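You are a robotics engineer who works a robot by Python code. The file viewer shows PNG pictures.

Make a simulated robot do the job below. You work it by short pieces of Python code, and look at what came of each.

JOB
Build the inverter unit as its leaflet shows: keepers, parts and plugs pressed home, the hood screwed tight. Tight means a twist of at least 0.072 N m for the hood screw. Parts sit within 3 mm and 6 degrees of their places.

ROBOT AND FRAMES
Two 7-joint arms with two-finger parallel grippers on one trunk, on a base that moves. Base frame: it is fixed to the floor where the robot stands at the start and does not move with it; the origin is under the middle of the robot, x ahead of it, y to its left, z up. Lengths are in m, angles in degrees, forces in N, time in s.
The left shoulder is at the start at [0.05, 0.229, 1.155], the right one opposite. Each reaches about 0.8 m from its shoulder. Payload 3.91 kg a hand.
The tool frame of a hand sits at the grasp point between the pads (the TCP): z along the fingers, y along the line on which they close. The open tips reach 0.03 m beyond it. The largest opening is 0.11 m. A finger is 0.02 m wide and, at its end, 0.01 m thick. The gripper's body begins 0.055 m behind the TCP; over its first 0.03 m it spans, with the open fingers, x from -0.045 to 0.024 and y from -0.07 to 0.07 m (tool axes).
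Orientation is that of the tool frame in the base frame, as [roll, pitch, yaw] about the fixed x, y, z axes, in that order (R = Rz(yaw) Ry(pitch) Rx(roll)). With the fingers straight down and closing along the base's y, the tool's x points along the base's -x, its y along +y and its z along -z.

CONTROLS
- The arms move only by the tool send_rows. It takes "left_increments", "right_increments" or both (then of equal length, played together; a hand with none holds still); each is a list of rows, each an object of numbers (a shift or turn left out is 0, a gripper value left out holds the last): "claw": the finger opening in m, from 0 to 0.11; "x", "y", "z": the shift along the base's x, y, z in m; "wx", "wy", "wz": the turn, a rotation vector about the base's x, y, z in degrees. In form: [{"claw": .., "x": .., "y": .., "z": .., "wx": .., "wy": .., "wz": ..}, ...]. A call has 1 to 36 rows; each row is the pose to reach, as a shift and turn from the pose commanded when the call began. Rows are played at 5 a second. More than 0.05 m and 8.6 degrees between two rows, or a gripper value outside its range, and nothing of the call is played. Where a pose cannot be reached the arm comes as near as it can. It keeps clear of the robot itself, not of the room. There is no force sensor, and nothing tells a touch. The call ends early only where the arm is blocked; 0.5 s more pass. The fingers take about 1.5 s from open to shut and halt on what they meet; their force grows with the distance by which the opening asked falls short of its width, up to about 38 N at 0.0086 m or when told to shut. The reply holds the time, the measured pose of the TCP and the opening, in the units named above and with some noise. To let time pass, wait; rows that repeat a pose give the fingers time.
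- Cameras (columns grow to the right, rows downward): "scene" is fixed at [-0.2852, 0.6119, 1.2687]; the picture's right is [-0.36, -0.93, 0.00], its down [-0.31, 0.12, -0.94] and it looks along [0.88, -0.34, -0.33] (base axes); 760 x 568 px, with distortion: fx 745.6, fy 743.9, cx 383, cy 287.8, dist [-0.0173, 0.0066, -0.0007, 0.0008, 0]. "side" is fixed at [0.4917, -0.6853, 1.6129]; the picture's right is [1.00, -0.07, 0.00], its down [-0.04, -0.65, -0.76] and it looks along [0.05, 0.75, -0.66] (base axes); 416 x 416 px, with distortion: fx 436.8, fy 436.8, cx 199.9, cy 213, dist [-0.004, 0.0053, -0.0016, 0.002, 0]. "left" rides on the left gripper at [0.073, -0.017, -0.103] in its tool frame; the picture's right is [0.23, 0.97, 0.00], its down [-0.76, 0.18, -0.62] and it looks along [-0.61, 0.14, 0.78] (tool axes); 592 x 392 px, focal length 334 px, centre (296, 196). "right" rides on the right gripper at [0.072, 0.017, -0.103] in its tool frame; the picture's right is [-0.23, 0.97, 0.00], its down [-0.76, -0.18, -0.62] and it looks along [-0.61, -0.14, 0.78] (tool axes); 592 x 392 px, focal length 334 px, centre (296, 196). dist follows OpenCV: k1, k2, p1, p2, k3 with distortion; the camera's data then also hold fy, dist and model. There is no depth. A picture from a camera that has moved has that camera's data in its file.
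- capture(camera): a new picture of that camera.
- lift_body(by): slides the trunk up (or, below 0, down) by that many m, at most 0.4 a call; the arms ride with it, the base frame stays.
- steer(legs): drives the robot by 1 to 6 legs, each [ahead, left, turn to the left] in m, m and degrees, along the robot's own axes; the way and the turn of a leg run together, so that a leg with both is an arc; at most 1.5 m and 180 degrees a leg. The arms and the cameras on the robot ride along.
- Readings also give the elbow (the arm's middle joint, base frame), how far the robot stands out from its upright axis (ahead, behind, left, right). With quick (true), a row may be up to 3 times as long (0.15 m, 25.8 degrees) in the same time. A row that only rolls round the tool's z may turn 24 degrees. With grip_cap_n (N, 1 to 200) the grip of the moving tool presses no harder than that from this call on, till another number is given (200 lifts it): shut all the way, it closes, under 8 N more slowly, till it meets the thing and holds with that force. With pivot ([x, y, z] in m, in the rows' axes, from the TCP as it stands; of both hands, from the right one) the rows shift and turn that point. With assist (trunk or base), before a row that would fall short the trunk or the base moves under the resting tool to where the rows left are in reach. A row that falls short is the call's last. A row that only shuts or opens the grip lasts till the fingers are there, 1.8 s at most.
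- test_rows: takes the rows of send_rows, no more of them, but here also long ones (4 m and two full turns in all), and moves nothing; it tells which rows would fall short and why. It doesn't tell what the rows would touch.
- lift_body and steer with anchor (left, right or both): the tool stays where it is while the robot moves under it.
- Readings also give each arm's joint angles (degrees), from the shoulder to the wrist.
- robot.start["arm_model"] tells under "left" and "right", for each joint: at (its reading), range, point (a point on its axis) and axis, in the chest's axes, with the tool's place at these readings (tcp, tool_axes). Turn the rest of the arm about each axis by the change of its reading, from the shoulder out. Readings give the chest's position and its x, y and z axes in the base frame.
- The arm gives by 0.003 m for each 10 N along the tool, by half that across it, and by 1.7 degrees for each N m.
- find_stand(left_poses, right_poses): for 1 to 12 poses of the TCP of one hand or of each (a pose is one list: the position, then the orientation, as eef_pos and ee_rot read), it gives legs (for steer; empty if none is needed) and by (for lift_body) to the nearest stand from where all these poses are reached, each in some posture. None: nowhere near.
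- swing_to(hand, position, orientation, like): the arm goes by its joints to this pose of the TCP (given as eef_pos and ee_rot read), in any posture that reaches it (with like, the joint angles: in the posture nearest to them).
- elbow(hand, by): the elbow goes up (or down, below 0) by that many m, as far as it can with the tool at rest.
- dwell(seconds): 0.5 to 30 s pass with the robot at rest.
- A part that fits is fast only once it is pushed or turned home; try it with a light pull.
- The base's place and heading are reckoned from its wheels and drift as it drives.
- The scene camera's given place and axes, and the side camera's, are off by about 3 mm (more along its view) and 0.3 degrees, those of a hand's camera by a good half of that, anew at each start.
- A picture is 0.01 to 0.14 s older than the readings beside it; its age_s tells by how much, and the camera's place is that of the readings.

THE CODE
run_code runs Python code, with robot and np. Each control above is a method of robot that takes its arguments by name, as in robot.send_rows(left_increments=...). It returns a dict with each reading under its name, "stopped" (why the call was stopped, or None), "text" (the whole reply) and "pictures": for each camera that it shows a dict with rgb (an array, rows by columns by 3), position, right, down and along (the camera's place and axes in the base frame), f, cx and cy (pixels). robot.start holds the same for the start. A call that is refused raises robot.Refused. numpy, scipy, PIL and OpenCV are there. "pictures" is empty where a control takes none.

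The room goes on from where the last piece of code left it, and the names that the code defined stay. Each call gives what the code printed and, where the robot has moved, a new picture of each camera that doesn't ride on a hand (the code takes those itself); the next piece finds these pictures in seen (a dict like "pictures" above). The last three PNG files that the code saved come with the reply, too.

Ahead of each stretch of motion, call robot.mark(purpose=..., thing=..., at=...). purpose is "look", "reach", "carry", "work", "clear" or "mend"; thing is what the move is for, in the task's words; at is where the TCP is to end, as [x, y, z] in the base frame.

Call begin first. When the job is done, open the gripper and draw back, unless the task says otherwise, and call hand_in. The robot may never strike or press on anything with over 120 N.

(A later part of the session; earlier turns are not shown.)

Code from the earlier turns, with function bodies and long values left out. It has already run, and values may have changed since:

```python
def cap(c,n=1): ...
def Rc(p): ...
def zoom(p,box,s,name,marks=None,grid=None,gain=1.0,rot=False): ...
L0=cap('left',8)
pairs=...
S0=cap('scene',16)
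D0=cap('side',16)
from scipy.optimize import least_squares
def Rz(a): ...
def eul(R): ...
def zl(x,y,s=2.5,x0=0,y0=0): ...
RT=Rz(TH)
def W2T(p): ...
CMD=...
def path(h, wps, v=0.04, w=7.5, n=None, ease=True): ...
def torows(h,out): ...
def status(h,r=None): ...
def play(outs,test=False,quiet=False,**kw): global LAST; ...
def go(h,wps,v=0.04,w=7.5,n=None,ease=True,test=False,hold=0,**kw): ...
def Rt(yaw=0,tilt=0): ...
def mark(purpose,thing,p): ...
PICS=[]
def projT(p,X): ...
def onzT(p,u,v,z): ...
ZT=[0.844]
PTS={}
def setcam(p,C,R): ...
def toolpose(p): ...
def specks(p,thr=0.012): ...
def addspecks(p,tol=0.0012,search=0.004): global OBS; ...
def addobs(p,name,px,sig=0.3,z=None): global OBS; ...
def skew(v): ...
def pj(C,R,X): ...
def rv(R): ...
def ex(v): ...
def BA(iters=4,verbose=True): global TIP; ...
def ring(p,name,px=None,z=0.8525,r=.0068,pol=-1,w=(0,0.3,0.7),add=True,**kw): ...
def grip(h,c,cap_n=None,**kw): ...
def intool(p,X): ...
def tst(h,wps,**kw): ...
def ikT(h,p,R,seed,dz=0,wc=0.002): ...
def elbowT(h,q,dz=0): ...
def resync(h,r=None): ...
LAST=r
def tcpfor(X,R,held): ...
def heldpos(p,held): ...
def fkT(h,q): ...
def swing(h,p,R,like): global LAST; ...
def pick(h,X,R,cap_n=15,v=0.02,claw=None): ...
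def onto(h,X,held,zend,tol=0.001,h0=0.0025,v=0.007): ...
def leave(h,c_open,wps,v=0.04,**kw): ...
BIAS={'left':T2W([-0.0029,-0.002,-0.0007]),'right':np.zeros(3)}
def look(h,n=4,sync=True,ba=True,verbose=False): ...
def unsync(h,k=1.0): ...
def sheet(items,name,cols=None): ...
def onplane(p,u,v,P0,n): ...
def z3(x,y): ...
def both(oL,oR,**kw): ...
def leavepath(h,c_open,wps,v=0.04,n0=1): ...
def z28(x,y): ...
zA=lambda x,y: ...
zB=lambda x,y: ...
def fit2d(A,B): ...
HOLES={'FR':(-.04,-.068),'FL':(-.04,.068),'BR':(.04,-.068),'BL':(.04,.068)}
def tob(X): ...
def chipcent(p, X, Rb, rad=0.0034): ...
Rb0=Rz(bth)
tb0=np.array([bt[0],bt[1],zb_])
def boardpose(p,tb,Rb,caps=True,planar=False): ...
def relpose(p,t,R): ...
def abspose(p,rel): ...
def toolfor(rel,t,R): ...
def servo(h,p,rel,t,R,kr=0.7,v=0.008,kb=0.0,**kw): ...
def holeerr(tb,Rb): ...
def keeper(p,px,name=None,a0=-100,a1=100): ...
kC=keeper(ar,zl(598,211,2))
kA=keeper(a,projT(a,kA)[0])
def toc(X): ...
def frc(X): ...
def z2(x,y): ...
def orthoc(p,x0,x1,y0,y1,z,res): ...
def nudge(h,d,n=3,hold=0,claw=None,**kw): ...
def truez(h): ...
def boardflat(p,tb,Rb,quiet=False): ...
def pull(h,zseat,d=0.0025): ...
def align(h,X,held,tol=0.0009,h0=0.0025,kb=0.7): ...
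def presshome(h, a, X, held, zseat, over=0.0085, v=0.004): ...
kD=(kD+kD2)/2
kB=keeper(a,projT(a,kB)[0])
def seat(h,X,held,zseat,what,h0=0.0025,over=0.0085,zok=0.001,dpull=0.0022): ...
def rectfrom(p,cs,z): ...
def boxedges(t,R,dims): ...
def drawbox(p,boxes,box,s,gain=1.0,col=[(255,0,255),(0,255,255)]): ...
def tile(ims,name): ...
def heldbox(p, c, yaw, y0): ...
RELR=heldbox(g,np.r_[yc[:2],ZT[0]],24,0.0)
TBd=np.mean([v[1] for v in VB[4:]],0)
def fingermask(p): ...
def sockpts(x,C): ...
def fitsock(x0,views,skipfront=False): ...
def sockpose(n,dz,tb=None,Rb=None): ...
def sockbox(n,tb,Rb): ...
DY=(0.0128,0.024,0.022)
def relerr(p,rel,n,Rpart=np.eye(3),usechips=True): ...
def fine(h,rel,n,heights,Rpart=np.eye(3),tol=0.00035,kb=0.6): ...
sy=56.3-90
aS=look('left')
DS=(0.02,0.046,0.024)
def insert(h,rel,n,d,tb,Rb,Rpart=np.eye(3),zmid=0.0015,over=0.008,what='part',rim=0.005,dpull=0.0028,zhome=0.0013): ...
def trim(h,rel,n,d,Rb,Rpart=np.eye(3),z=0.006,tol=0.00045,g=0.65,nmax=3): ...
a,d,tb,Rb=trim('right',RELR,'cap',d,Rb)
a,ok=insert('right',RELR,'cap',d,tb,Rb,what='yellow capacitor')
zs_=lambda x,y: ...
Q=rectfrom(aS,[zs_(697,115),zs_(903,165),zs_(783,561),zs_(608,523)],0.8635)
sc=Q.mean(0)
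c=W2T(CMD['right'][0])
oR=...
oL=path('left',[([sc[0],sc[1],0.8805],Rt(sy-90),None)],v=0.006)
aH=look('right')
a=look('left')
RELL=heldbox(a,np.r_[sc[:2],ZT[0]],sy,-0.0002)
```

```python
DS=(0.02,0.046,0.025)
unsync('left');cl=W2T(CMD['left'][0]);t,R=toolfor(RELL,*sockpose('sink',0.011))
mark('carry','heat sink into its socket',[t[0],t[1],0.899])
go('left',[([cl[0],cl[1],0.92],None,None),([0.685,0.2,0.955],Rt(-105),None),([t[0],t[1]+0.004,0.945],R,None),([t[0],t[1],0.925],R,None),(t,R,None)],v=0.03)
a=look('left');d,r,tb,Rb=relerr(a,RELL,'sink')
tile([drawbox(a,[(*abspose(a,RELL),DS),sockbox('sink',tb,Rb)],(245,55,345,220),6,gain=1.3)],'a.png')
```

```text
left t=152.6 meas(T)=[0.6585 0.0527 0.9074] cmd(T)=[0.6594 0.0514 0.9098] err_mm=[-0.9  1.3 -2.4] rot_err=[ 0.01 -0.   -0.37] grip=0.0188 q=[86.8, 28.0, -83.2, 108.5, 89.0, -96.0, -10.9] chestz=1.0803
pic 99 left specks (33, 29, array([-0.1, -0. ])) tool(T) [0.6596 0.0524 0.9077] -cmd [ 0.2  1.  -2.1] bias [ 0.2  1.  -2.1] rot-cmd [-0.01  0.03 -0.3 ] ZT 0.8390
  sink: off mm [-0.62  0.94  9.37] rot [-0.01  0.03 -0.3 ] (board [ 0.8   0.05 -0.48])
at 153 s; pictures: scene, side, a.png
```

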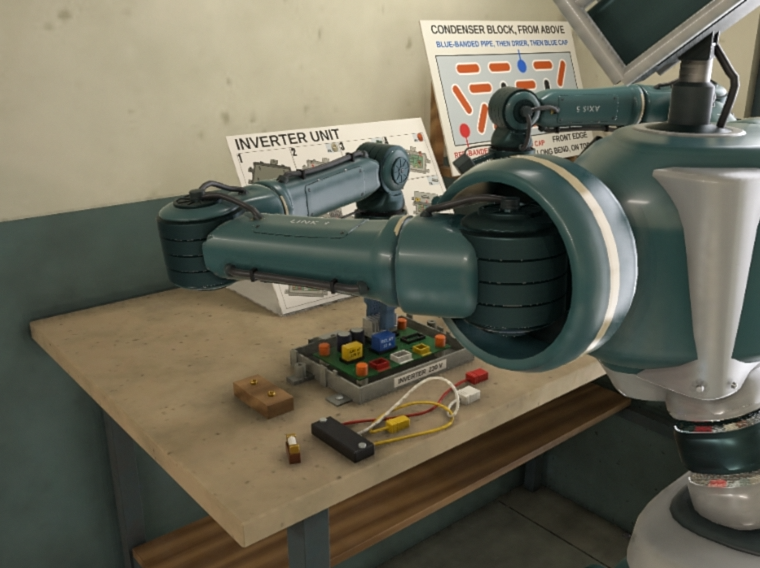

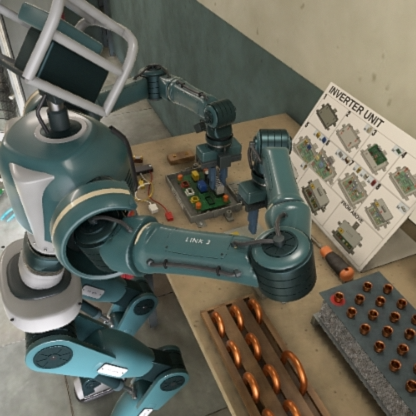

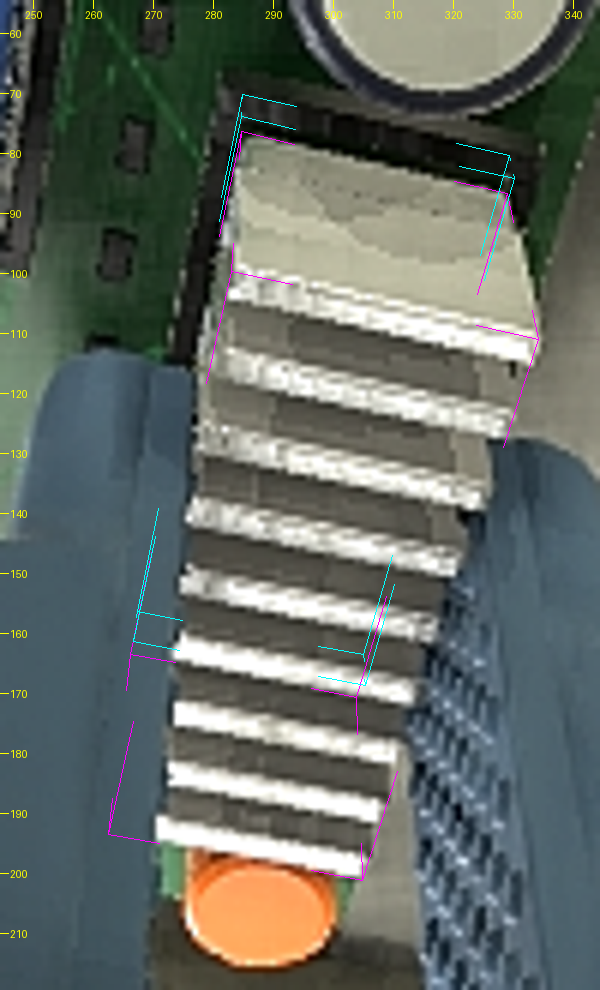

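```python
def trim(h,rel,n,d,tb,Rb,Rpart=np.eye(3),z=0.0062,tol=0.0005,g=0.7,nmax=3):
    a=[p for p in PICS if p['h']==h][-1]
    for k in range(nmax):
        if np.abs(d[:2]).max()<tol and d[2]<z+0.002: break
        nudge(h,Rb@np.array([-d[0]*g,-d[1]*g,min(0,z-d[2])]),n=1 if d[2]-z<0.004 else 2,quiet=True)
        a=look(h);d,r,tb,Rb=relerr(a,rel,n,Rpart)
    return a,d,tb,Rb
a,d,tb,Rb=trim('left',RELL,'sink',d,tb,Rb)
assert np.abs(d[:2]).max()<0.0007
a,ok=insert('left',RELL,'sink',d,tb,Rb,what='heat sink');print(ok)
tile([drawbox(a,[(*abspose(a,RELL),DS),sockbox('sink',tb,Rb)],(245,55,345,220),4,gain=1.3)],'a.png')
```

```text
pic 100 left specks (33, 31, array([-0.4, -0.1])) tool(T) [0.6596 0.0512 0.9055] -cmd [-0.4 -0.6  0.9] bias [-0.2  0.4 -1.2] rot-cmd [ 0.05  0.02 -0.32] ZT 0.8390
  sink: off mm [-0.58 -0.29  7.15] rot [ 0.05  0.02 -0.34] (board [ 0.78  0.09 -0.49])
pic 101 left specks (31, 31, array([-0.2,  0.1])) tool(T) [0.6605 0.052  0.9042] -cmd [ 0.5  0.6 -0.3] bias [ 0.3  1.1 -1.5] rot-cmd [0.05 0.01 0.1 ] ZT 0.8390
  sink: off mm [0.29 0.62 5.9 ] rot [0.05 0.01 0.1 ] (board [ 0.81  0.05 -0.52])
pic 102 left specks (31, 31, array([-0.1,  0.2])) tool(T) [0.6601 0.0515 0.9043] -cmd [-0.3 -0.1  0.1] bias [ 0.   1.  -1.4] rot-cmd [0.07 0.01 0.21] ZT 0.8390
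  sink: off mm [-0.11  0.08  5.85] rot [0.07 0.01 0.18] (board [ 0.72  0.05 -0.38])
left t=154.9 meas(T)=[0.6599 0.051  0.902 ] cmd(T)=[0.6602 0.0514 0.8999] err_mm=[-0.3 -0.4  2.1] rot_err=[0.12 0.1  0.13] grip=0.0188 q=[86.2, 27.7, -83.6, 108.1, 88.2, -95.6, -10.6] chestz=1.0803
pic 103 left specks (33, 31, array([-0.3, -0.6])) tool(T) [0.6606 0.0509 0.9013] -cmd [ 0.5 -0.5  1.4] bias [ 0.5  0.4 -0. ] rot-cmd [0.09 0.1  0.13] ZT 0.8390
  sink: off mm [ 0.17 -0.31  2.92] rot [0.09 0.1  0.03] (board [ 0.93 -0.19 -0.39])
left t=155.9 meas(T)=[0.6603 0.0499 0.8996] cmd(T)=[0.6606 0.0509 0.8918] err_mm=[-0.3 -0.9  7.8] rot_err=[ 0.01 -0.    0.13] grip=0.0188 q=[85.8, 27.8, -83.7, 108.1, 87.8, -95.3, -10.7] chestz=1.0813
pic 104 left specks (30, 30, array([-0.4,  0. ])) tool(T) [0.6603 0.051  0.899 ] -cmd [-0.4  0.1  7.2] bias [0.1 0.5 7.2] rot-cmd [-0.02  0.04  0.11] ZT 0.8390
  sink: off mm [-0.24  0.08  0.8 ] rot [-0.02  0.04  0.02] (board [ 0.99 -0.56 -0.62])
left t=156.8 meas(T)=[0.6599 0.0511 0.9003] cmd(T)=[0.6603 0.051  0.909 ] err_mm=[-0.4  0.2 -8.7] rot_err=[-0.19 -0.1   0.13] grip=0.0188 q=[85.9, 27.9, -83.5, 108.4, 88.0, -95.4, -10.5] chestz=1.081
pic 105 left specks (33, 31, array([-0.4, -0.2])) tool(T) [0.6602 0.0511 0.8998] -cmd [-0.1  0.1 -9.1] bias [ 0.   0.7 -2. ] rot-cmd [-0.16 -0.04  0.12] ZT 0.8390
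rose mm 0.85 of 2.8
  sink: off mm [-0.23  0.12  0.93] rot [-0.16 -0.04  0.05] (board [ 0.96 -0.56  0.1 ])
True
at 157 s; pictures: scene, side, a.png
```

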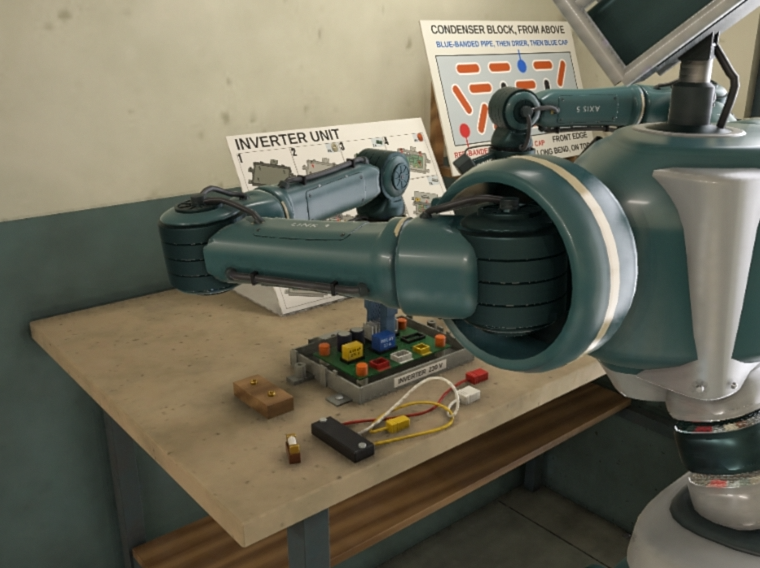

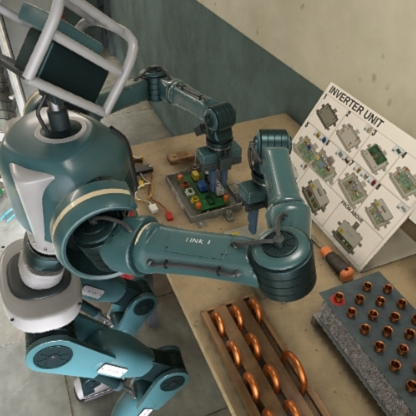

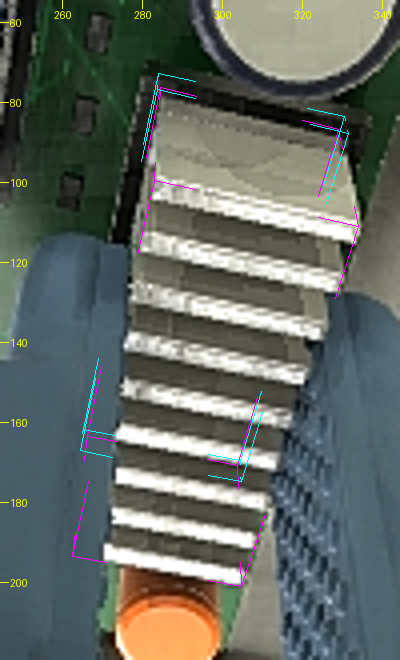

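```python
dL=np.mean([PTS['sp1']-onzT(L0,*zl(1232,665,5.5,140,70),PTS['sp1'][2]),PTS['keepA']-onzT(L0,*zl(1193,498,5.5,140,70),PTS['keepA'][2])],0);print(dL)
n1=(onzT(L0,311.8,113.5,ZT[0])+onzT(L0,320,115.8,ZT[0]))/2+dL;n2=(onzT(L0,305,139.5,ZT[0]+.02)+onzT(L0,313,141,ZT[0]+.02))/2+dL
fc=(n1+n2)/2;fy=np.degrees(np.arctan2(*(n2-n1)[1::-1]));print(fc,fy,np.linalg.norm((n2-n1)[:2]))
unsync('left');cl=W2T(CMD['left'][0])
oL=leavepath('left',0.026,[([cl[0],cl[1],0.935],None,None),([0.60,0.19,0.97],Rt(-120),0.03),([fc[0],fc[1],0.925],Rt(fy-180),None)],v=0.04)
r=robot.test_rows(left_increments=torows('left',oL));print(r['text']);assert 'every row' in r['text']
mark('reach','fuse',[fc[0],fc[1],0.877])
play({'left':oL})
a=look('left');aF=a
zoom(a,(0,0,592,300),2,'a.png');zoom(a,(265,70,325,145),9,'b.png')
```

```text
[0.0039 0.0013 0.    ]
[0.5092 0.3028 0.849 ] -24.787993004320022 0.02707335813492982
every row is in reach
left t=161.8 meas(T)=[0.5103 0.302  0.925 ] cmd(T)=[0.5092 0.3028 0.925 ] err_mm=[ 1.2 -0.8  0. ] rot_err=[-0.1   0.27 -0.21] grip=0.0298 q=[77.3, 93.0, -68.6, 143.7, 97.7, -94.7, -154.2] chestz=1.0819
pic 106 left specks (21, 11, array([0.1, 0.5])) tool(T) [0.5117 0.303  0.9254] -cmd [2.6 0.2 0.4] bias [2.6 0.2 0.4] rot-cmd [-0.08  0.28 -0.2 ] ZT 0.8390
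at 162 s; pictures: scene, side, a.png, b.png
```

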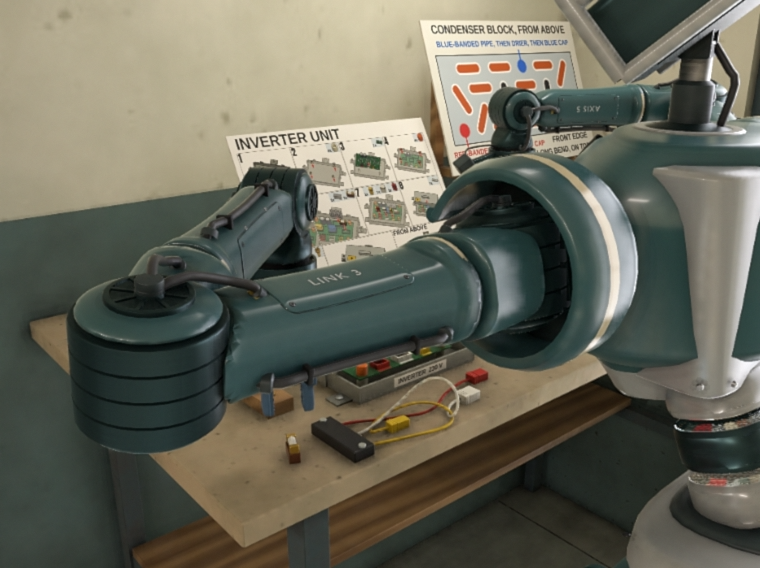

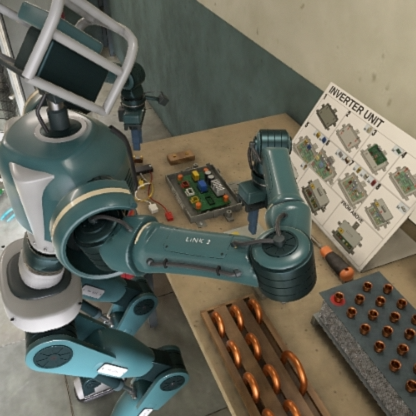

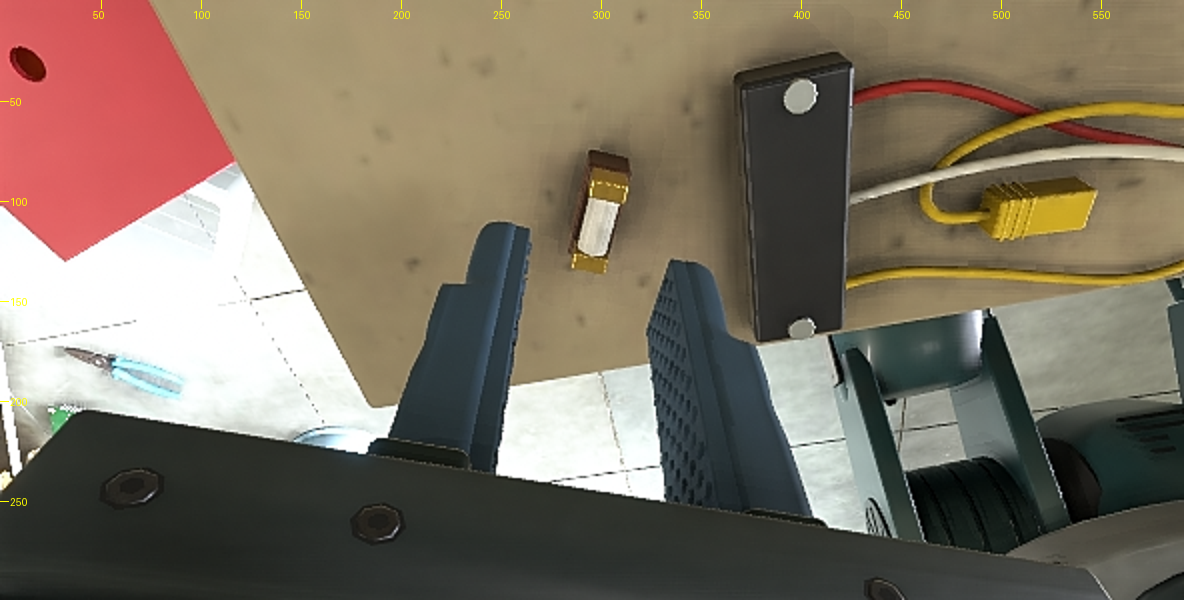

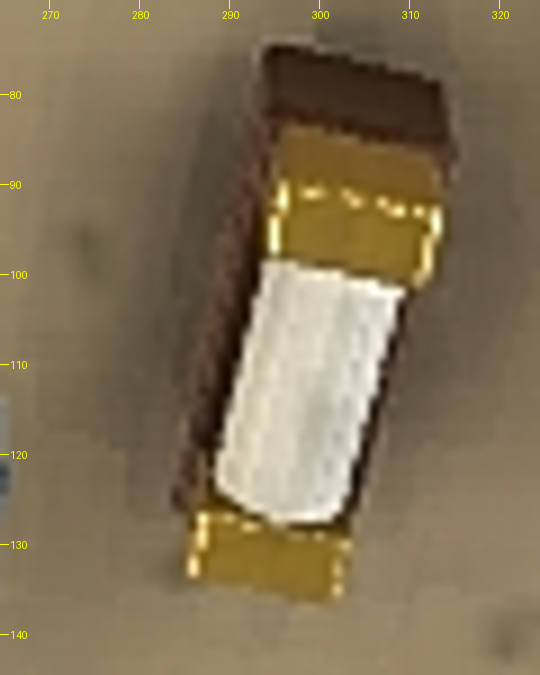

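```python
A0=onzT(a,293.7,74.2,ZT[0]);A1=onzT(a,313.3,78.8,ZT[0]);print(A0,A1,np.linalg.norm(A1-A0))
for z in(0.010,0.011,0.012): print(z,onzT(a,293.8,82.6,ZT[0]+z)-A0,onzT(a,315,87,ZT[0]+z)-A1,onzT(a,283.3,126,ZT[0]+z)-A0)
rectfrom(a,[(295.3,89.5),(313.6,92.6),(302.3,136.7),(285,134)],ZT[0]+0.021)
d_=onzT(a,283.3,126,ZT[0]+0.011)-A0;fy=np.degrees(np.arctan2(-d_[1],-d_[0]));fc=(A0+A1)/2-0.014*np.array([np.cos(np.radians(fy)),np.sin(np.radians(fy)),0]);print(fy,fc)
unsync('left',0.6)
pick('left',[fc[0],fc[1],ZT[0]+0.0362],Rt(fy-180),cap_n=38,v=0.014)
a=look('left');RELL=heldbox(a,fc,fy-90,-0.0002);print(RELL[0])
DF=(0.012,0.028,0.011)
tile([drawbox(a,[(*abspose(a,RELL),DF)],(260,90,335,195),7,gain=1.8)],'a.png')
```

```text
[0.5219 0.3017 0.839 ] [0.5171 0.2914 0.839 ] 0.011436708330669695
0.01 [-0.0011  0.0002  0.01  ] [-0.001  -0.0003  0.01  ] [-0.0251  0.0117  0.01  ]
0.011 [-0.0007  0.0001  0.011 ] [-0.0006 -0.0003  0.011 ] [-0.0246  0.0115  0.011 ]
0.012 [-0.0003 -0.      0.012 ] [-0.0002 -0.0004  0.012 ] [-0.0241  0.0114  0.012 ]
centre [0.5074 0.302  0.86  ] e1 9.8 mm -111.9 deg, e2 26.4 mm 155.7 deg
-25.039590816485944 [0.5068 0.3025 0.839 ]
left t=162.5 meas(T)=[0.5107 0.3037 0.9136] cmd(T)=[0.5068 0.3025 0.8752] err_mm=[ 3.9  1.2 38.4] rot_err=[-0.1   0.27  0.14] grip=0.0298 q=[75.7, 93.2, -70.0, 143.9, 95.4, -92.8, -154.2] chestz=1.0819
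pic 107 left specks (28, 22, array([-0.1,  0.6])) tool(T) [0.5118 0.3033 0.9139] -cmd [ 5.   0.8 38.7] bias [ 6.   0.9 38.9] rot-cmd [-0.08  0.26  0.17] ZT 0.8390
[-0.0039 -0.0002  0.0749]
at 162 s; pictures: scene, side, a.png
```

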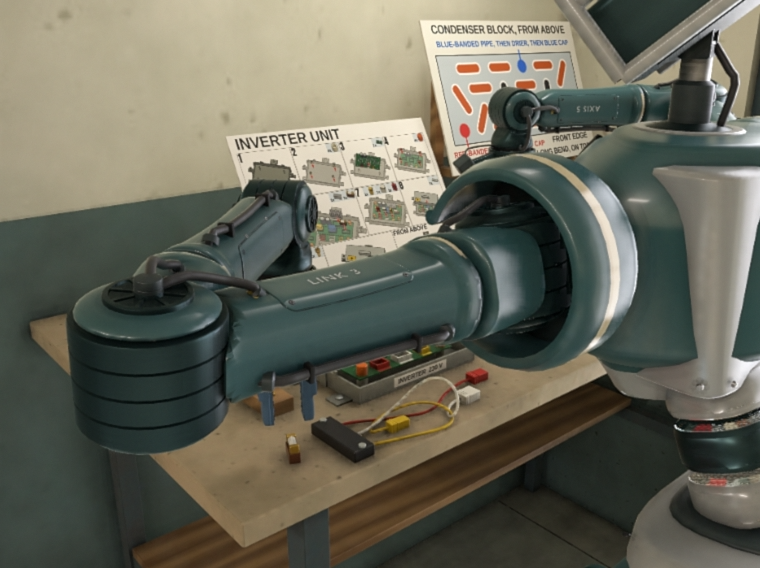

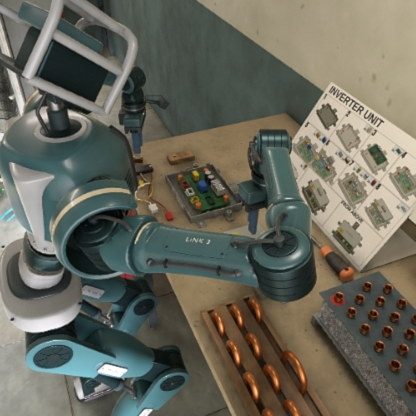

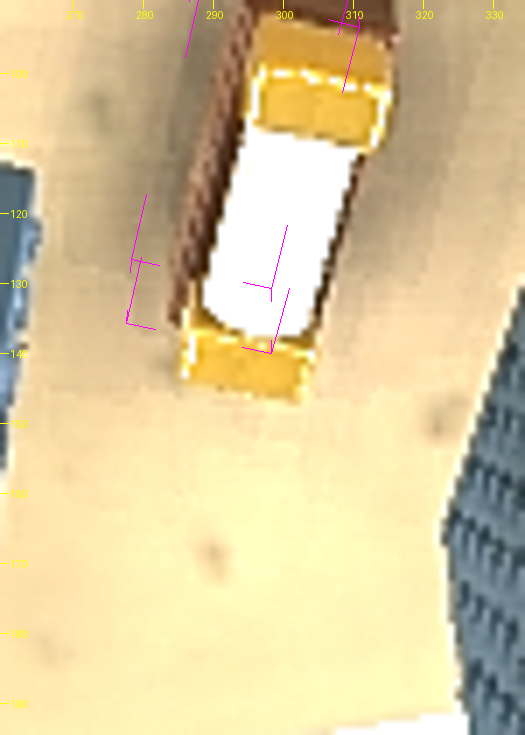

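```python
print([l for l in LAST['text'].split('\n') if not l.startswith('right')][:12])
CMD['left'][2]=0.03;BIAS['left']=np.zeros(3);CMD['left'][1]=toolpose(a)[1]
p48=PICS[48]
sheet([(p48,(75,130,145,205),7),(PICS[40],(0,100,80,175),7),(aF,(470,75,560,130),7)],'a.png')
def tipik(h,tip,R,seed,dz): return ikT(h,np.array(tip)-W2T(R@[0,0,0.022]),R,seed,dz)
for dz in(0.07,0.13,0.18):
    print('dz',dz)
    for n,tip,R,sd in[('fuse',[.507,.3025,.853],Rt(-205),[70,85,-70,135,90,-90,-150]),('Y',[.49,.15,.846],Rt(-90,42),[40,70,-60,130,95,-45,-55]),('W',[.478,.045,.846],Rt(-90,42),[40,50,-60,130,80,-45,-35]),('R',[.52,-.01,.846],Rt(-90,42),[40,45,-60,130,70,-55,-25]),('inR',[.588,.113,.875],Rt(0,-48),[80,30,-100,85,120,-98,55]),('inY',[.588,.04,.875],Rt(0,-48),[80,30,-100,85,120,-98,55])]:
        q,e,an,m=tipik('left',tip,R,sd,dz);print(' ',n,q.round(0),round(e*1000,1),round(m),elbowT('left',q,dz))
```

```text
['t: 162.5', 'left_eef_pos: [0.384, 0.4534, 0.9136]', 'left_ee_rot: [179.8, 0.2, -5.9]', 'left_grip_width: 0.0298', 'left_joint angles: [75.7, 93.2, -70.0, 143.9, 95.4, -92.8, -154.2]', 'left_elbow: [0.1209, 0.592, 1.0852]', 'left hand out of reach, approached as far as the arm can: row 2 (row 2: joint 4 at its end (1 is at the shoulder); short by 0.007 m and 0.0 degrees)', "left joints allow a turn about the tool's z of: [10.0, -320.0]", 'trunk travel left (down, up): [-0.301, 0.202]', 'robot x, y, heading: [0.2462, 0.0695, 19.3]', 'stands out: [0.449, 0.295, 0.603, 0.513]', 'chest position: [0.2481, 0.0662, 1.0819]']
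dz 0.07
  fuse [ -25.  110.   -6.  142.   75.  -56. -146.] 0.0 2 [0.3659 0.503  1.2388]
  Y [ 11.  85. -49. 139.  92. -39. -54.] 0.0 5 [0.3246 0.5185 1.1114]
  W [ 20.  59. -58. 143.  61. -55. -23.] 1.4 1 [0.3724 0.4675 0.99  ]
  R [ 36.  46. -70. 134.  59. -58. -14.] 0.0 10 [0.4453 0.4213 0.9713]
  inR [  83.   29. -104.   87.  125.  -99.   56.] 0.0 16 [0.5815 0.3464 1.1116]
  inY [  80.   18. -101.   80.  125.  -98.   61.] 0.0 17 [0.5999 0.2907 1.0964]
dz 0.13
  fuse [  35.   86.  -71.  136.   61.  -69. -150.] 0.0 8 [0.3333 0.5189 1.1805]
  Y [  8.  77. -53. 131.  86. -37. -58.] 0.0 13 [0.3265 0.51   1.1301]
  W [ 14.  57. -61. 135.  56. -49. -29.] 0.0 9 [0.3568 0.4603 1.0338]
  R [ 25.  43. -67. 127.  55. -54. -24.] 0.0 17 [0.4098 0.4115 0.999 ]
  inR [  75.   27. -104.   80.  118.  -97.   52.] 0.0 18 [0.5787 0.3346 1.1329]
  inY [  73.   16. -101.   74.  119.  -97.   57.] 0.0 18 [0.5933 0.2785 1.1185]
dz 0.18
  fuse [  38.   81.  -81.  129.   54.  -64. -148.] 0.0 15 [0.3484 0.5139 1.208 ]
  Y [  5.  71. -55. 123.  84. -36. -64.] 0.0 21 [0.3252 0.4988 1.1464]
  W [  9.  53. -61. 126.  55. -45. -37.] 0.0 18 [0.344  0.4487 1.0656]
  R [ 17.  41. -64. 119.  54. -51. -32.] 0.0 25 [0.3858 0.3997 1.0287]
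  inR [  68.   24. -103.   73.  113.  -96.   48.] 0.0 19 [0.5734 0.3202 1.1503]
  inY [  67.   13. -100.   66.  113.  -96.   52.] 0.0 19 [0.5843 0.2636 1.1368]
at 162 s; pictures: a.png
```

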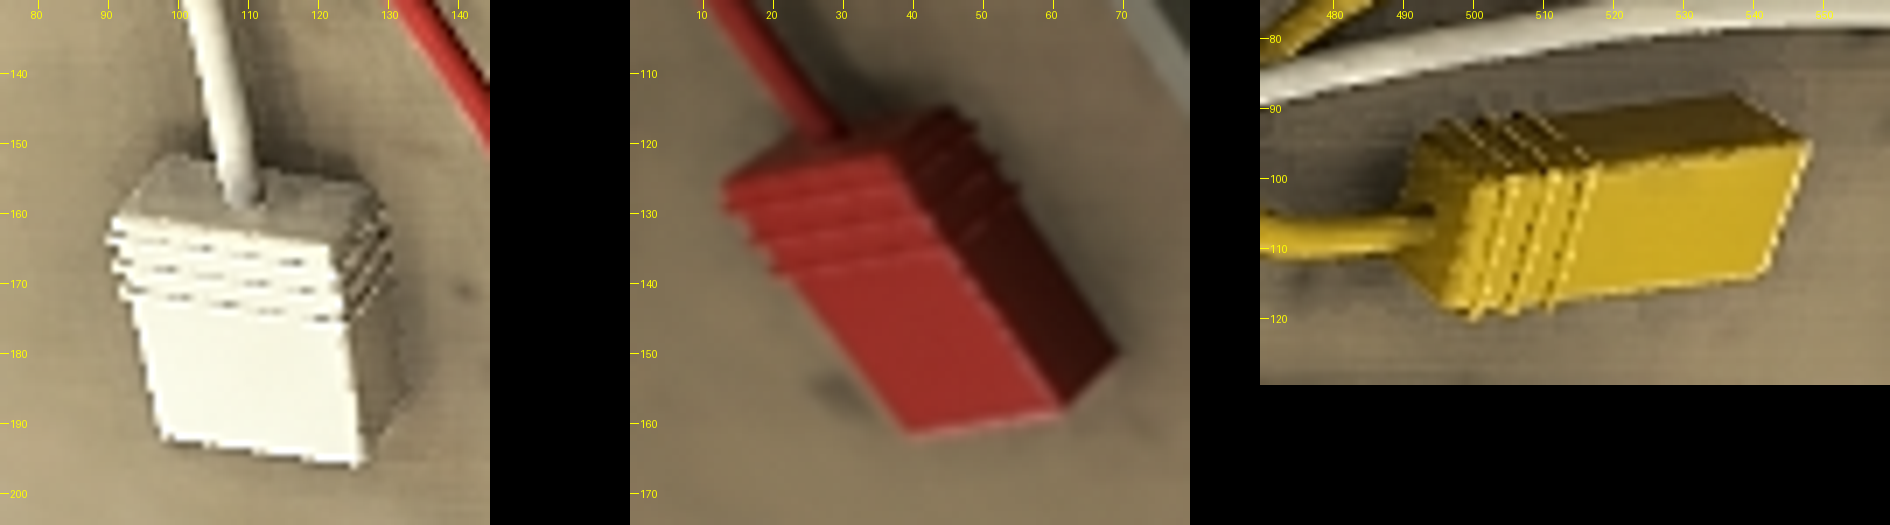

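```python
r=robot.lift_body(by=0.15,anchor='both');LAST=r;print(r['stopped'])
for h in('left','right'): resync(h);BIAS[h]=np.zeros(3);print(status(h))
a=look('left');BIAS['left']=np.zeros(3)
fc=(A0+A1)/2-0.0137*np.array([np.cos(np.radians(fy)),np.sin(np.radians(fy)),0]);fc=(fc+[0.5074,0.302,ZT[0]])/2
tst('left',[([fc[0],fc[1],ZT[0]+0.0362],Rt(fy-180),None),([fc[0],fc[1],0.92],None,None),([0.58,0.15,0.96],Rt(-140),None),([0.625,0.022,0.9],Rt(-90.5),None)])
tile([drawbox(a,[(fc,Rz(fy-90),DF)],(260,70,335,165),6,gain=1.5)],'a.png')
```

```text
None
left t=165.3 meas(T)=[0.5106 0.3037 0.9132] cmd(T)=[0.5106 0.3037 0.9132] err_mm=[0. 0. 0.] rot_err=[-0.02  0.   -0.03] grip=0.0298 q=[57.4, 87.1, -88.7, 137.4, 65.1, -70.7, -150.6] chestz=1.2296
right t=165.3 meas(T)=[ 0.6507 -0.1979  0.9659] cmd(T)=[ 0.6507 -0.1979  0.9659] err_mm=[0. 0. 0.] rot_err=[ 0.   0.1 -0.2] grip=0.0339 q=[93.6, 47.9, -108.8, 116.7, -95.0, 74.6, -20.4] chestz=1.2296
pic 108 left specks (29, 27, array([-0.1,  0.6])) tool(T) [0.5118 0.3033 0.9135] -cmd [ 1.2 -0.4  0.3] bias [ 1.2 -0.4  0.3] rot-cmd [-0.03  0.02  0.02] ZT 0.8390
every row is in reach
at 165 s; pictures: scene, side, a.png
```

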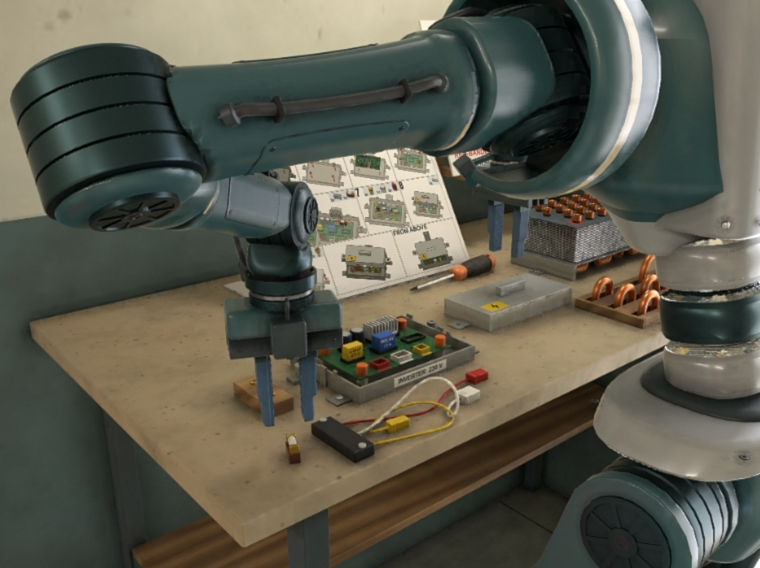

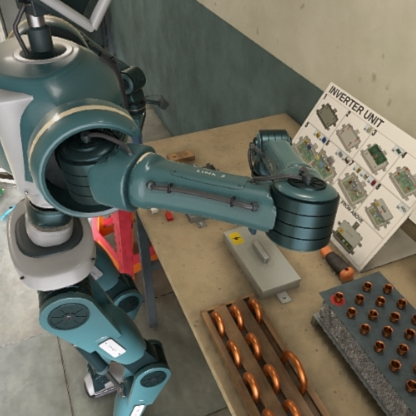

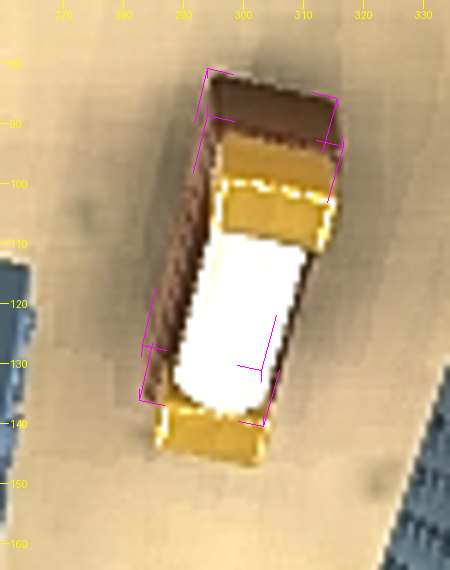

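```python
fc=fc+np.array([-0.0002,0.0001,0])
pick('left',[fc[0],fc[1],ZT[0]+0.0365],Rt(fy-180),cap_n=38,v=0.014)
a=look('left');RELL=heldbox(a,fc,fy-90,-0.0002);print(RELL[0]);DF=(0.0118,0.0276,0.012)
tile([drawbox(a,[(*abspose(a,RELL),DF)],(260,90,335,195),7,gain=1.8)],'a.png')
```

```text
left t=167.2 meas(T)=[0.506  0.3002 0.8766] cmd(T)=[0.5071 0.3023 0.8755] err_mm=[-1.  -2.1  1.1] rot_err=[-0.14  0.18  0.14] grip=0.011 q=[52.8, 84.0, -91.8, 134.3, 58.5, -66.2, -148.1] chestz=1.2297
pic 109 left specks (23, 15, array([-0.4,  0.4])) tool(T) [0.5064 0.3009 0.8771] -cmd [-0.7 -1.4  1.5] bias [-0.7 -1.4  1.5] rot-cmd [-0.11  0.21  0.14] ZT 0.8390
[ 0.0001 -0.0002  0.038 ]
at 167 s; pictures: scene, side, a.png
```

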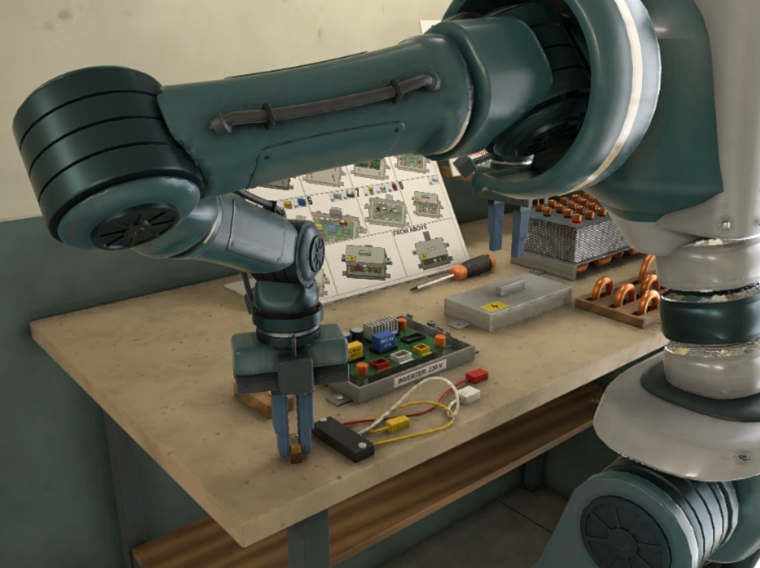

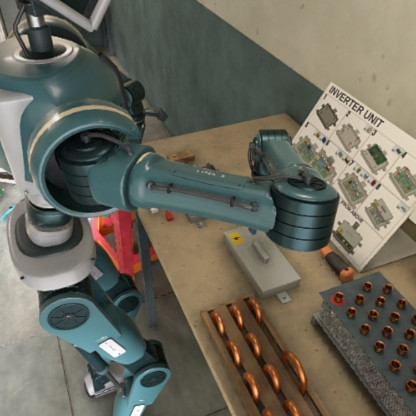

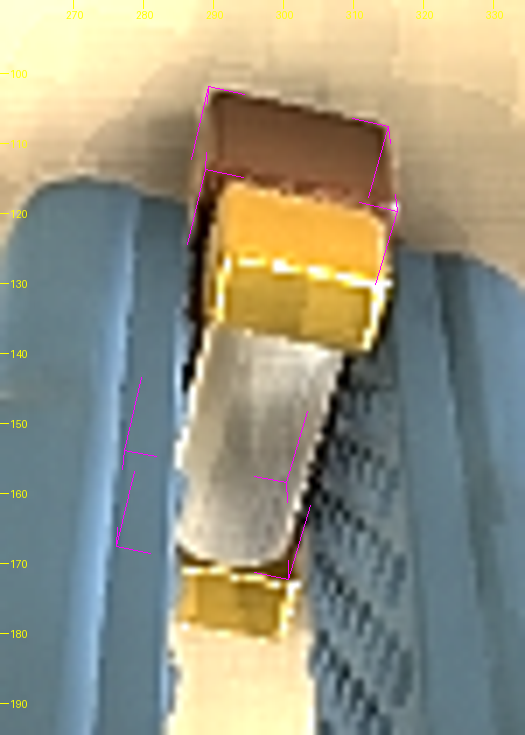

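```python
TBd=TBd+np.array([0.0008,-0.0003,-0.0004])
unsync('left');cl=W2T(CMD['left'][0])
t,R=toolfor(RELL,*sockpose('fuse',0.011));print(eul(RT.T@R))
if abs(((eul(RT.T@R)[2]-180+90)+180)%360-180)>20:
    RELL=(RELL[0],RELL[1]@Rz(180));t,R=toolfor(RELL,*sockpose('fuse',0.011));print('flipped',eul(RT.T@R))
mark('carry','fuse into its socket',[t[0],t[1],0.895])
go('left',[([cl[0]+0.002,cl[1],0.915],None,None),([0.57,0.18,0.958],Rt(-145),None),([t[0]-0.002,t[1]+0.006,0.945],R,None),([t[0],t[1],0.922],R,None),(t,R,None)],v=0.035)
a=look('left');d,r,tb,Rb=relerr(a,RELL,'fuse');aP=a
tile([drawbox(a,[(*abspose(a,RELL),DF),sockbox('fuse',tb,Rb)],(260,80,335,195),6,gain=1.5)],'a.png');zoom(a,(0,0,592,300),2,'b.png')
```

```text
[180.       0.1469  89.4695]
left t=171.8 meas(T)=[0.6236 0.021  0.9054] cmd(T)=[0.6249 0.0216 0.9059] err_mm=[-1.2 -0.6 -0.5] rot_err=[ 0.05 -0.1  -0.07] grip=0.011 q=[62.8, 22.8, -85.1, 107.1, 64.3, -91.6, -8.1] chestz=1.2282
pic 110 left specks (33, 31, array([-0.2, -0.9])) tool(T) [0.6243 0.021  0.9054] -cmd [-0.6 -0.6 -0.5] bias [-0.6 -0.6 -0.5] rot-cmd [ 0.1  -0.07 -0.07] ZT 0.8390
  fuse: off mm [-0.93 -0.61 10.61] rot [ 0.1  -0.07 -0.26] (board [ 0.2   0.03 -0.08])
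at 172 s; pictures: scene, side, a.png, b.png
```

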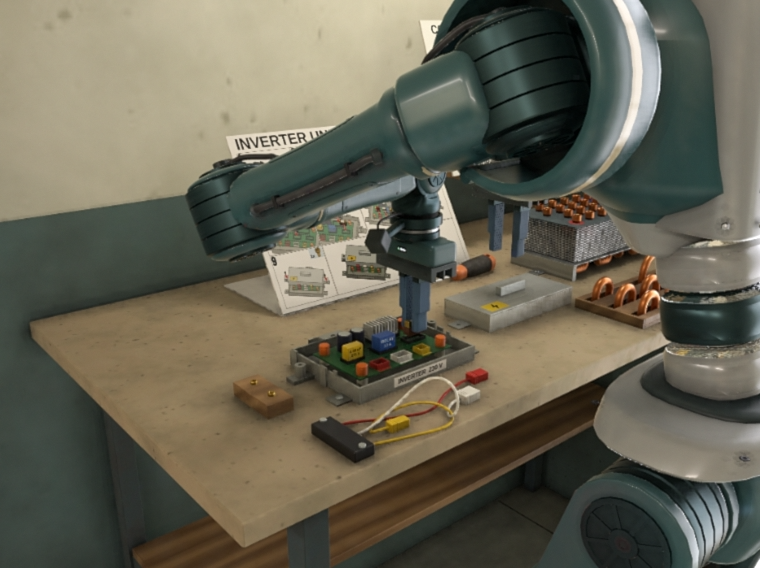

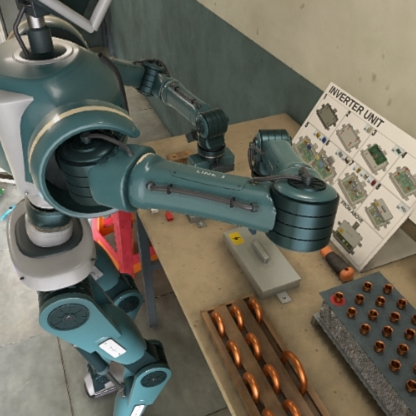

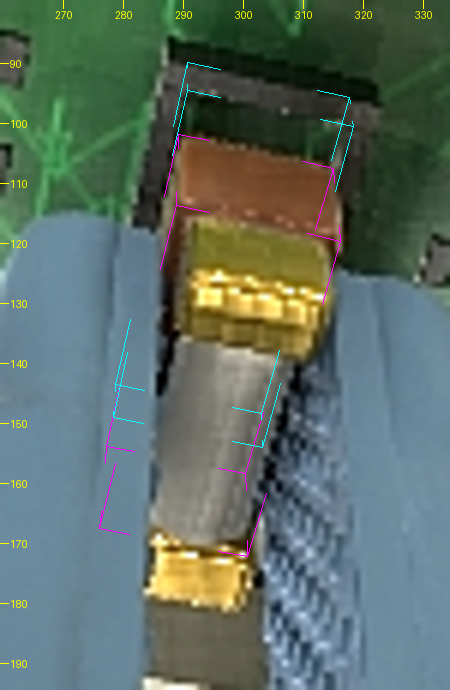

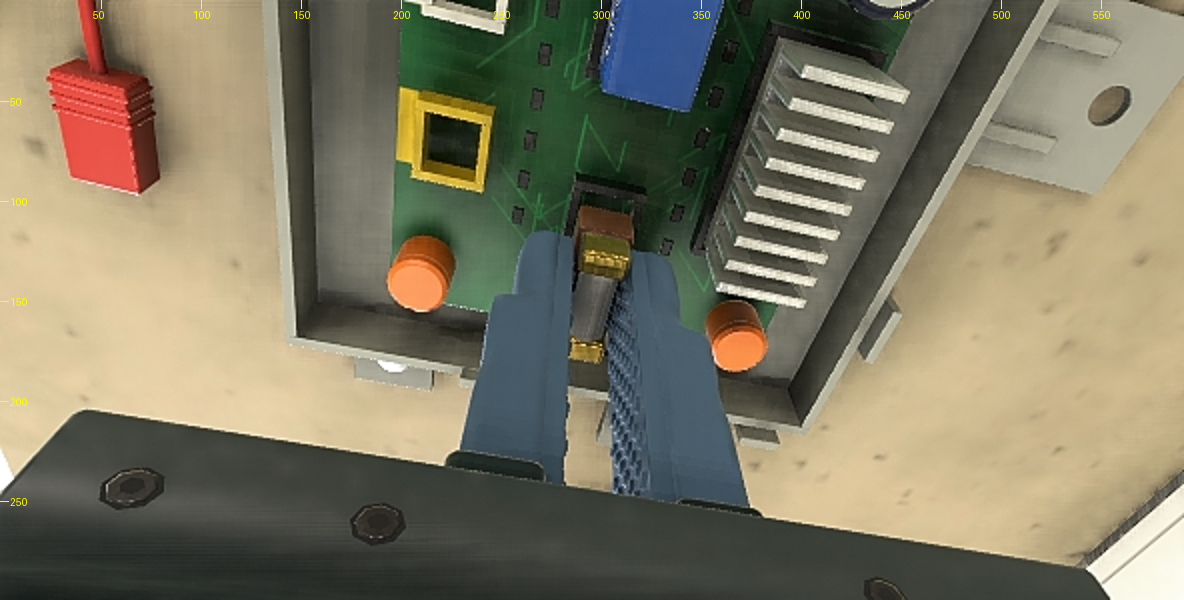

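```python
a,d,tb,Rb=trim('left',RELL,'fuse',d,tb,Rb,tol=0.00055)
assert np.abs(d[:2]).max()<0.0007
a,ok=insert('left',RELL,'fuse',d,tb,Rb,what='fuse');print(ok)
tile([drawbox(a,[(*abspose(a,RELL),DF),sockbox('fuse',tb,Rb)],(260,80,335,195),5,gain=1.5)],'a.png')
```

```text
pic 111 left specks (28, 27, array([-0.2, -0.5])) tool(T) [0.6249 0.0218 0.9021] -cmd [-0.1  0.4  1.1] bias [-0.7 -0.2  0.7] rot-cmd [ 0.13 -0.09 -0.09] ZT 0.8390
  fuse: off mm [-0.3   0.3   7.26] rot [ 0.13 -0.09 -0.23] (board [ 0.22  0.   -0.02])
left t=173.3 meas(T)=[0.6238 0.0218 0.8961] cmd(T)=[0.6251 0.0216 0.8963] err_mm=[-1.3  0.2 -0.2] rot_err=[ 0.05 -0.   -0.07] grip=0.011 q=[62.1, 23.0, -85.6, 106.2, 63.5, -90.5, -8.9] chestz=1.2282
pic 112 left specks (27, 27, array([ 0.3, -0.8])) tool(T) [0.6254 0.0224 0.8965] -cmd [0.3 0.8 0.2] bias [-0.4  0.6  0.9] rot-cmd [ 0.09 -0.04 -0.12] ZT 0.8390
  fuse: off mm [0.1  0.36 1.78] rot [ 0.09 -0.04 -0.37] (board [ 0.19  0.51 -0.11])
left t=174.3 meas(T)=[0.6239 0.0222 0.8958] cmd(T)=[0.6254 0.0224 0.8869] err_mm=[-1.4 -0.2  8.9] rot_err=[-0.06 -0.2  -0.07] grip=0.011 q=[61.9, 22.9, -85.7, 106.0, 63.2, -90.3, -9.0] chestz=1.2275
pic 113 left specks (27, 27, array([-0.7, -0. ])) tool(T) [0.6249 0.0221 0.8955] -cmd [-0.5 -0.3  8.6] bias [-0.9  0.3  9.4] rot-cmd [ 0.05 -0.22 -0.13] ZT 0.8390
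  fuse: off mm [-0.21  0.03  0.99] rot [ 0.05 -0.22 -0.29] (board [ 0.24  0.52 -0.34])
left t=175.3 meas(T)=[0.6242 0.0221 0.8964] cmd(T)=[0.6249 0.0221 0.9077] err_mm=[ -0.7  -0.1 -11.3] rot_err=[-0.15  0.2  -0.07] grip=0.011 q=[61.9, 23.2, -85.5, 106.4, 63.5, -90.4, -9.0] chestz=1.227
pic 114 left specks (26, 26, array([-0.4,  0.8])) tool(T) [0.6251 0.0227 0.8965] -cmd [  0.2   0.5 -11.2] bias [-0.7  0.9 -1.8] rot-cmd [-0.06  0.07 -0.12] ZT 0.8390
rose mm 1.01 of 2.8
  fuse: off mm [-0.25  0.01  1.07] rot [-0.06  0.07 -0.35] (board [0.23 1.01 0.58])
True
at 175 s; pictures: scene, side, a.png
```

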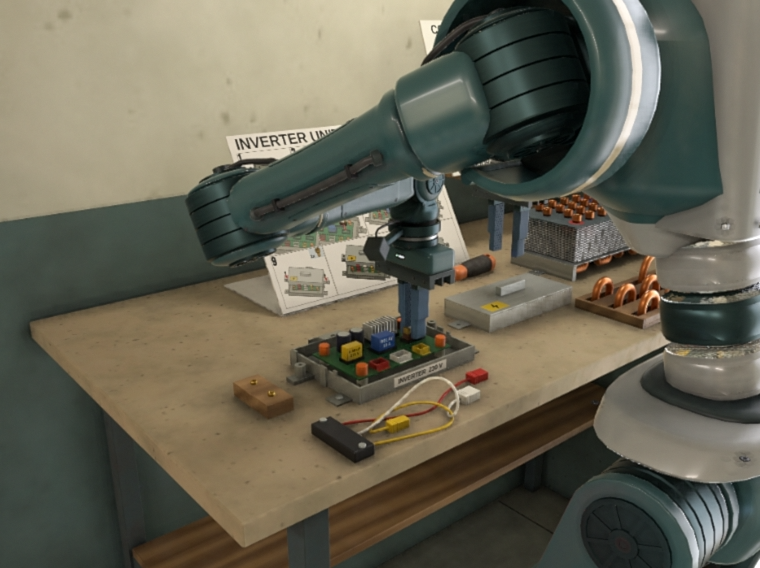

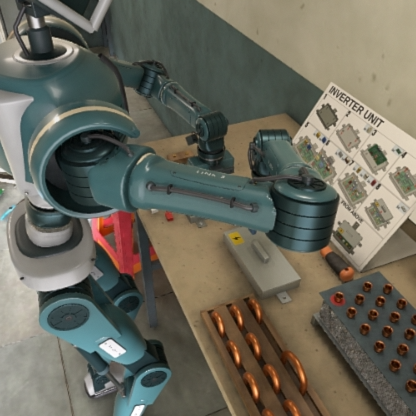

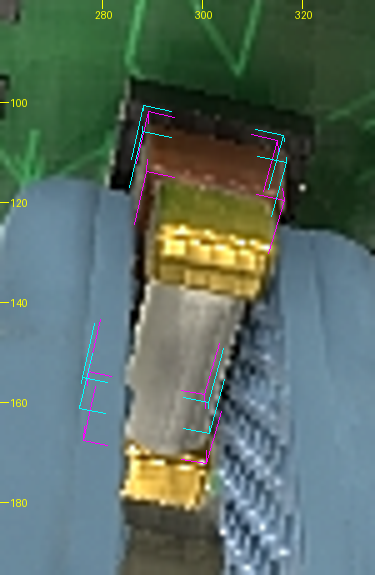

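```python
KN={'keepA':np.r_[kA[:2],ZT[0]+.0125],'sp1':PTS['sp1'],'sp3':PTS['sp3'],'keepB':np.r_[kB[:2],ZT[0]+.0125],'keepC':np.r_[kC[:2],ZT[0]+.0125],'keepD':np.r_[kD[:2],ZT[0]+.0125],'bossL':PTS['bossL'],**{'pin'+k:PTS['pin'+k] for k in HOLES},
 'brdFL':tb0+Rb0@[-.05,.08,-.001],'brdFR':tb0+Rb0@[-.05,-.08,-.001],'brdBR':tb0+Rb0@[.05,-.08,0],'bossR':frc([0.0265,-0.116,0.8612])}
print(toc(PTS['bossL']),toc(PTS['bossR']))
FIX={}
for nm,p,j in(('scene',S0,0),('side',D0,1)):
    C0,R0_=np.array(p['position']),Rc(p);X=np.array([KN[k] for k in KN]);U_=np.array([pairs[k][j] for k in KN])
    def f(x):
        q=dict(p);setcam(q,C0+x[:3],ex(x[3:])@R0_);return np.r_[(projT(q,X)-U_).ravel()/0.5,x[:3]/0.006,x[3:]/0.008]
    s=least_squares(f,np.zeros(6),loss='soft_l1',x_scale=0.005);print(nm,s.x,np.abs(s.fun[:-6]*0.5).round(1).max(),np.median(np.abs(s.fun[:-6]*0.5)))
    FIX[nm]=(C0+s.x[:3],ex(s.x[3:])@R0_)
def fcap(nm,n=8):
    p=cap(nm,n);setcam(p,*FIX[nm]);return p
for p,nm in((S0,'scene'),(D0,'side')): setcam(p,*FIX[nm])
Sx=fcap('scene',12);zoom(Sx,(330,360,500,460),8,'a.png')
zoom(aP,(10,15,95,105),8,'b.png');zoom(PICS[48],(0,0,190,230),4,'c.png')
```

```text
[0.027  0.116  0.8611] [ 0.0268 -0.1157  0.8618]
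scene [-0.0043  0.0029 -0.0003 -0.0018  0.0014 -0.0055] 0.6 0.14567898541415047
side [ 0.0026  0.003  -0.0006 -0.0054 -0.0009 -0.0014] 0.8 0.15981152730685722
at 175 s; pictures: a.png, b.png, c.png
```

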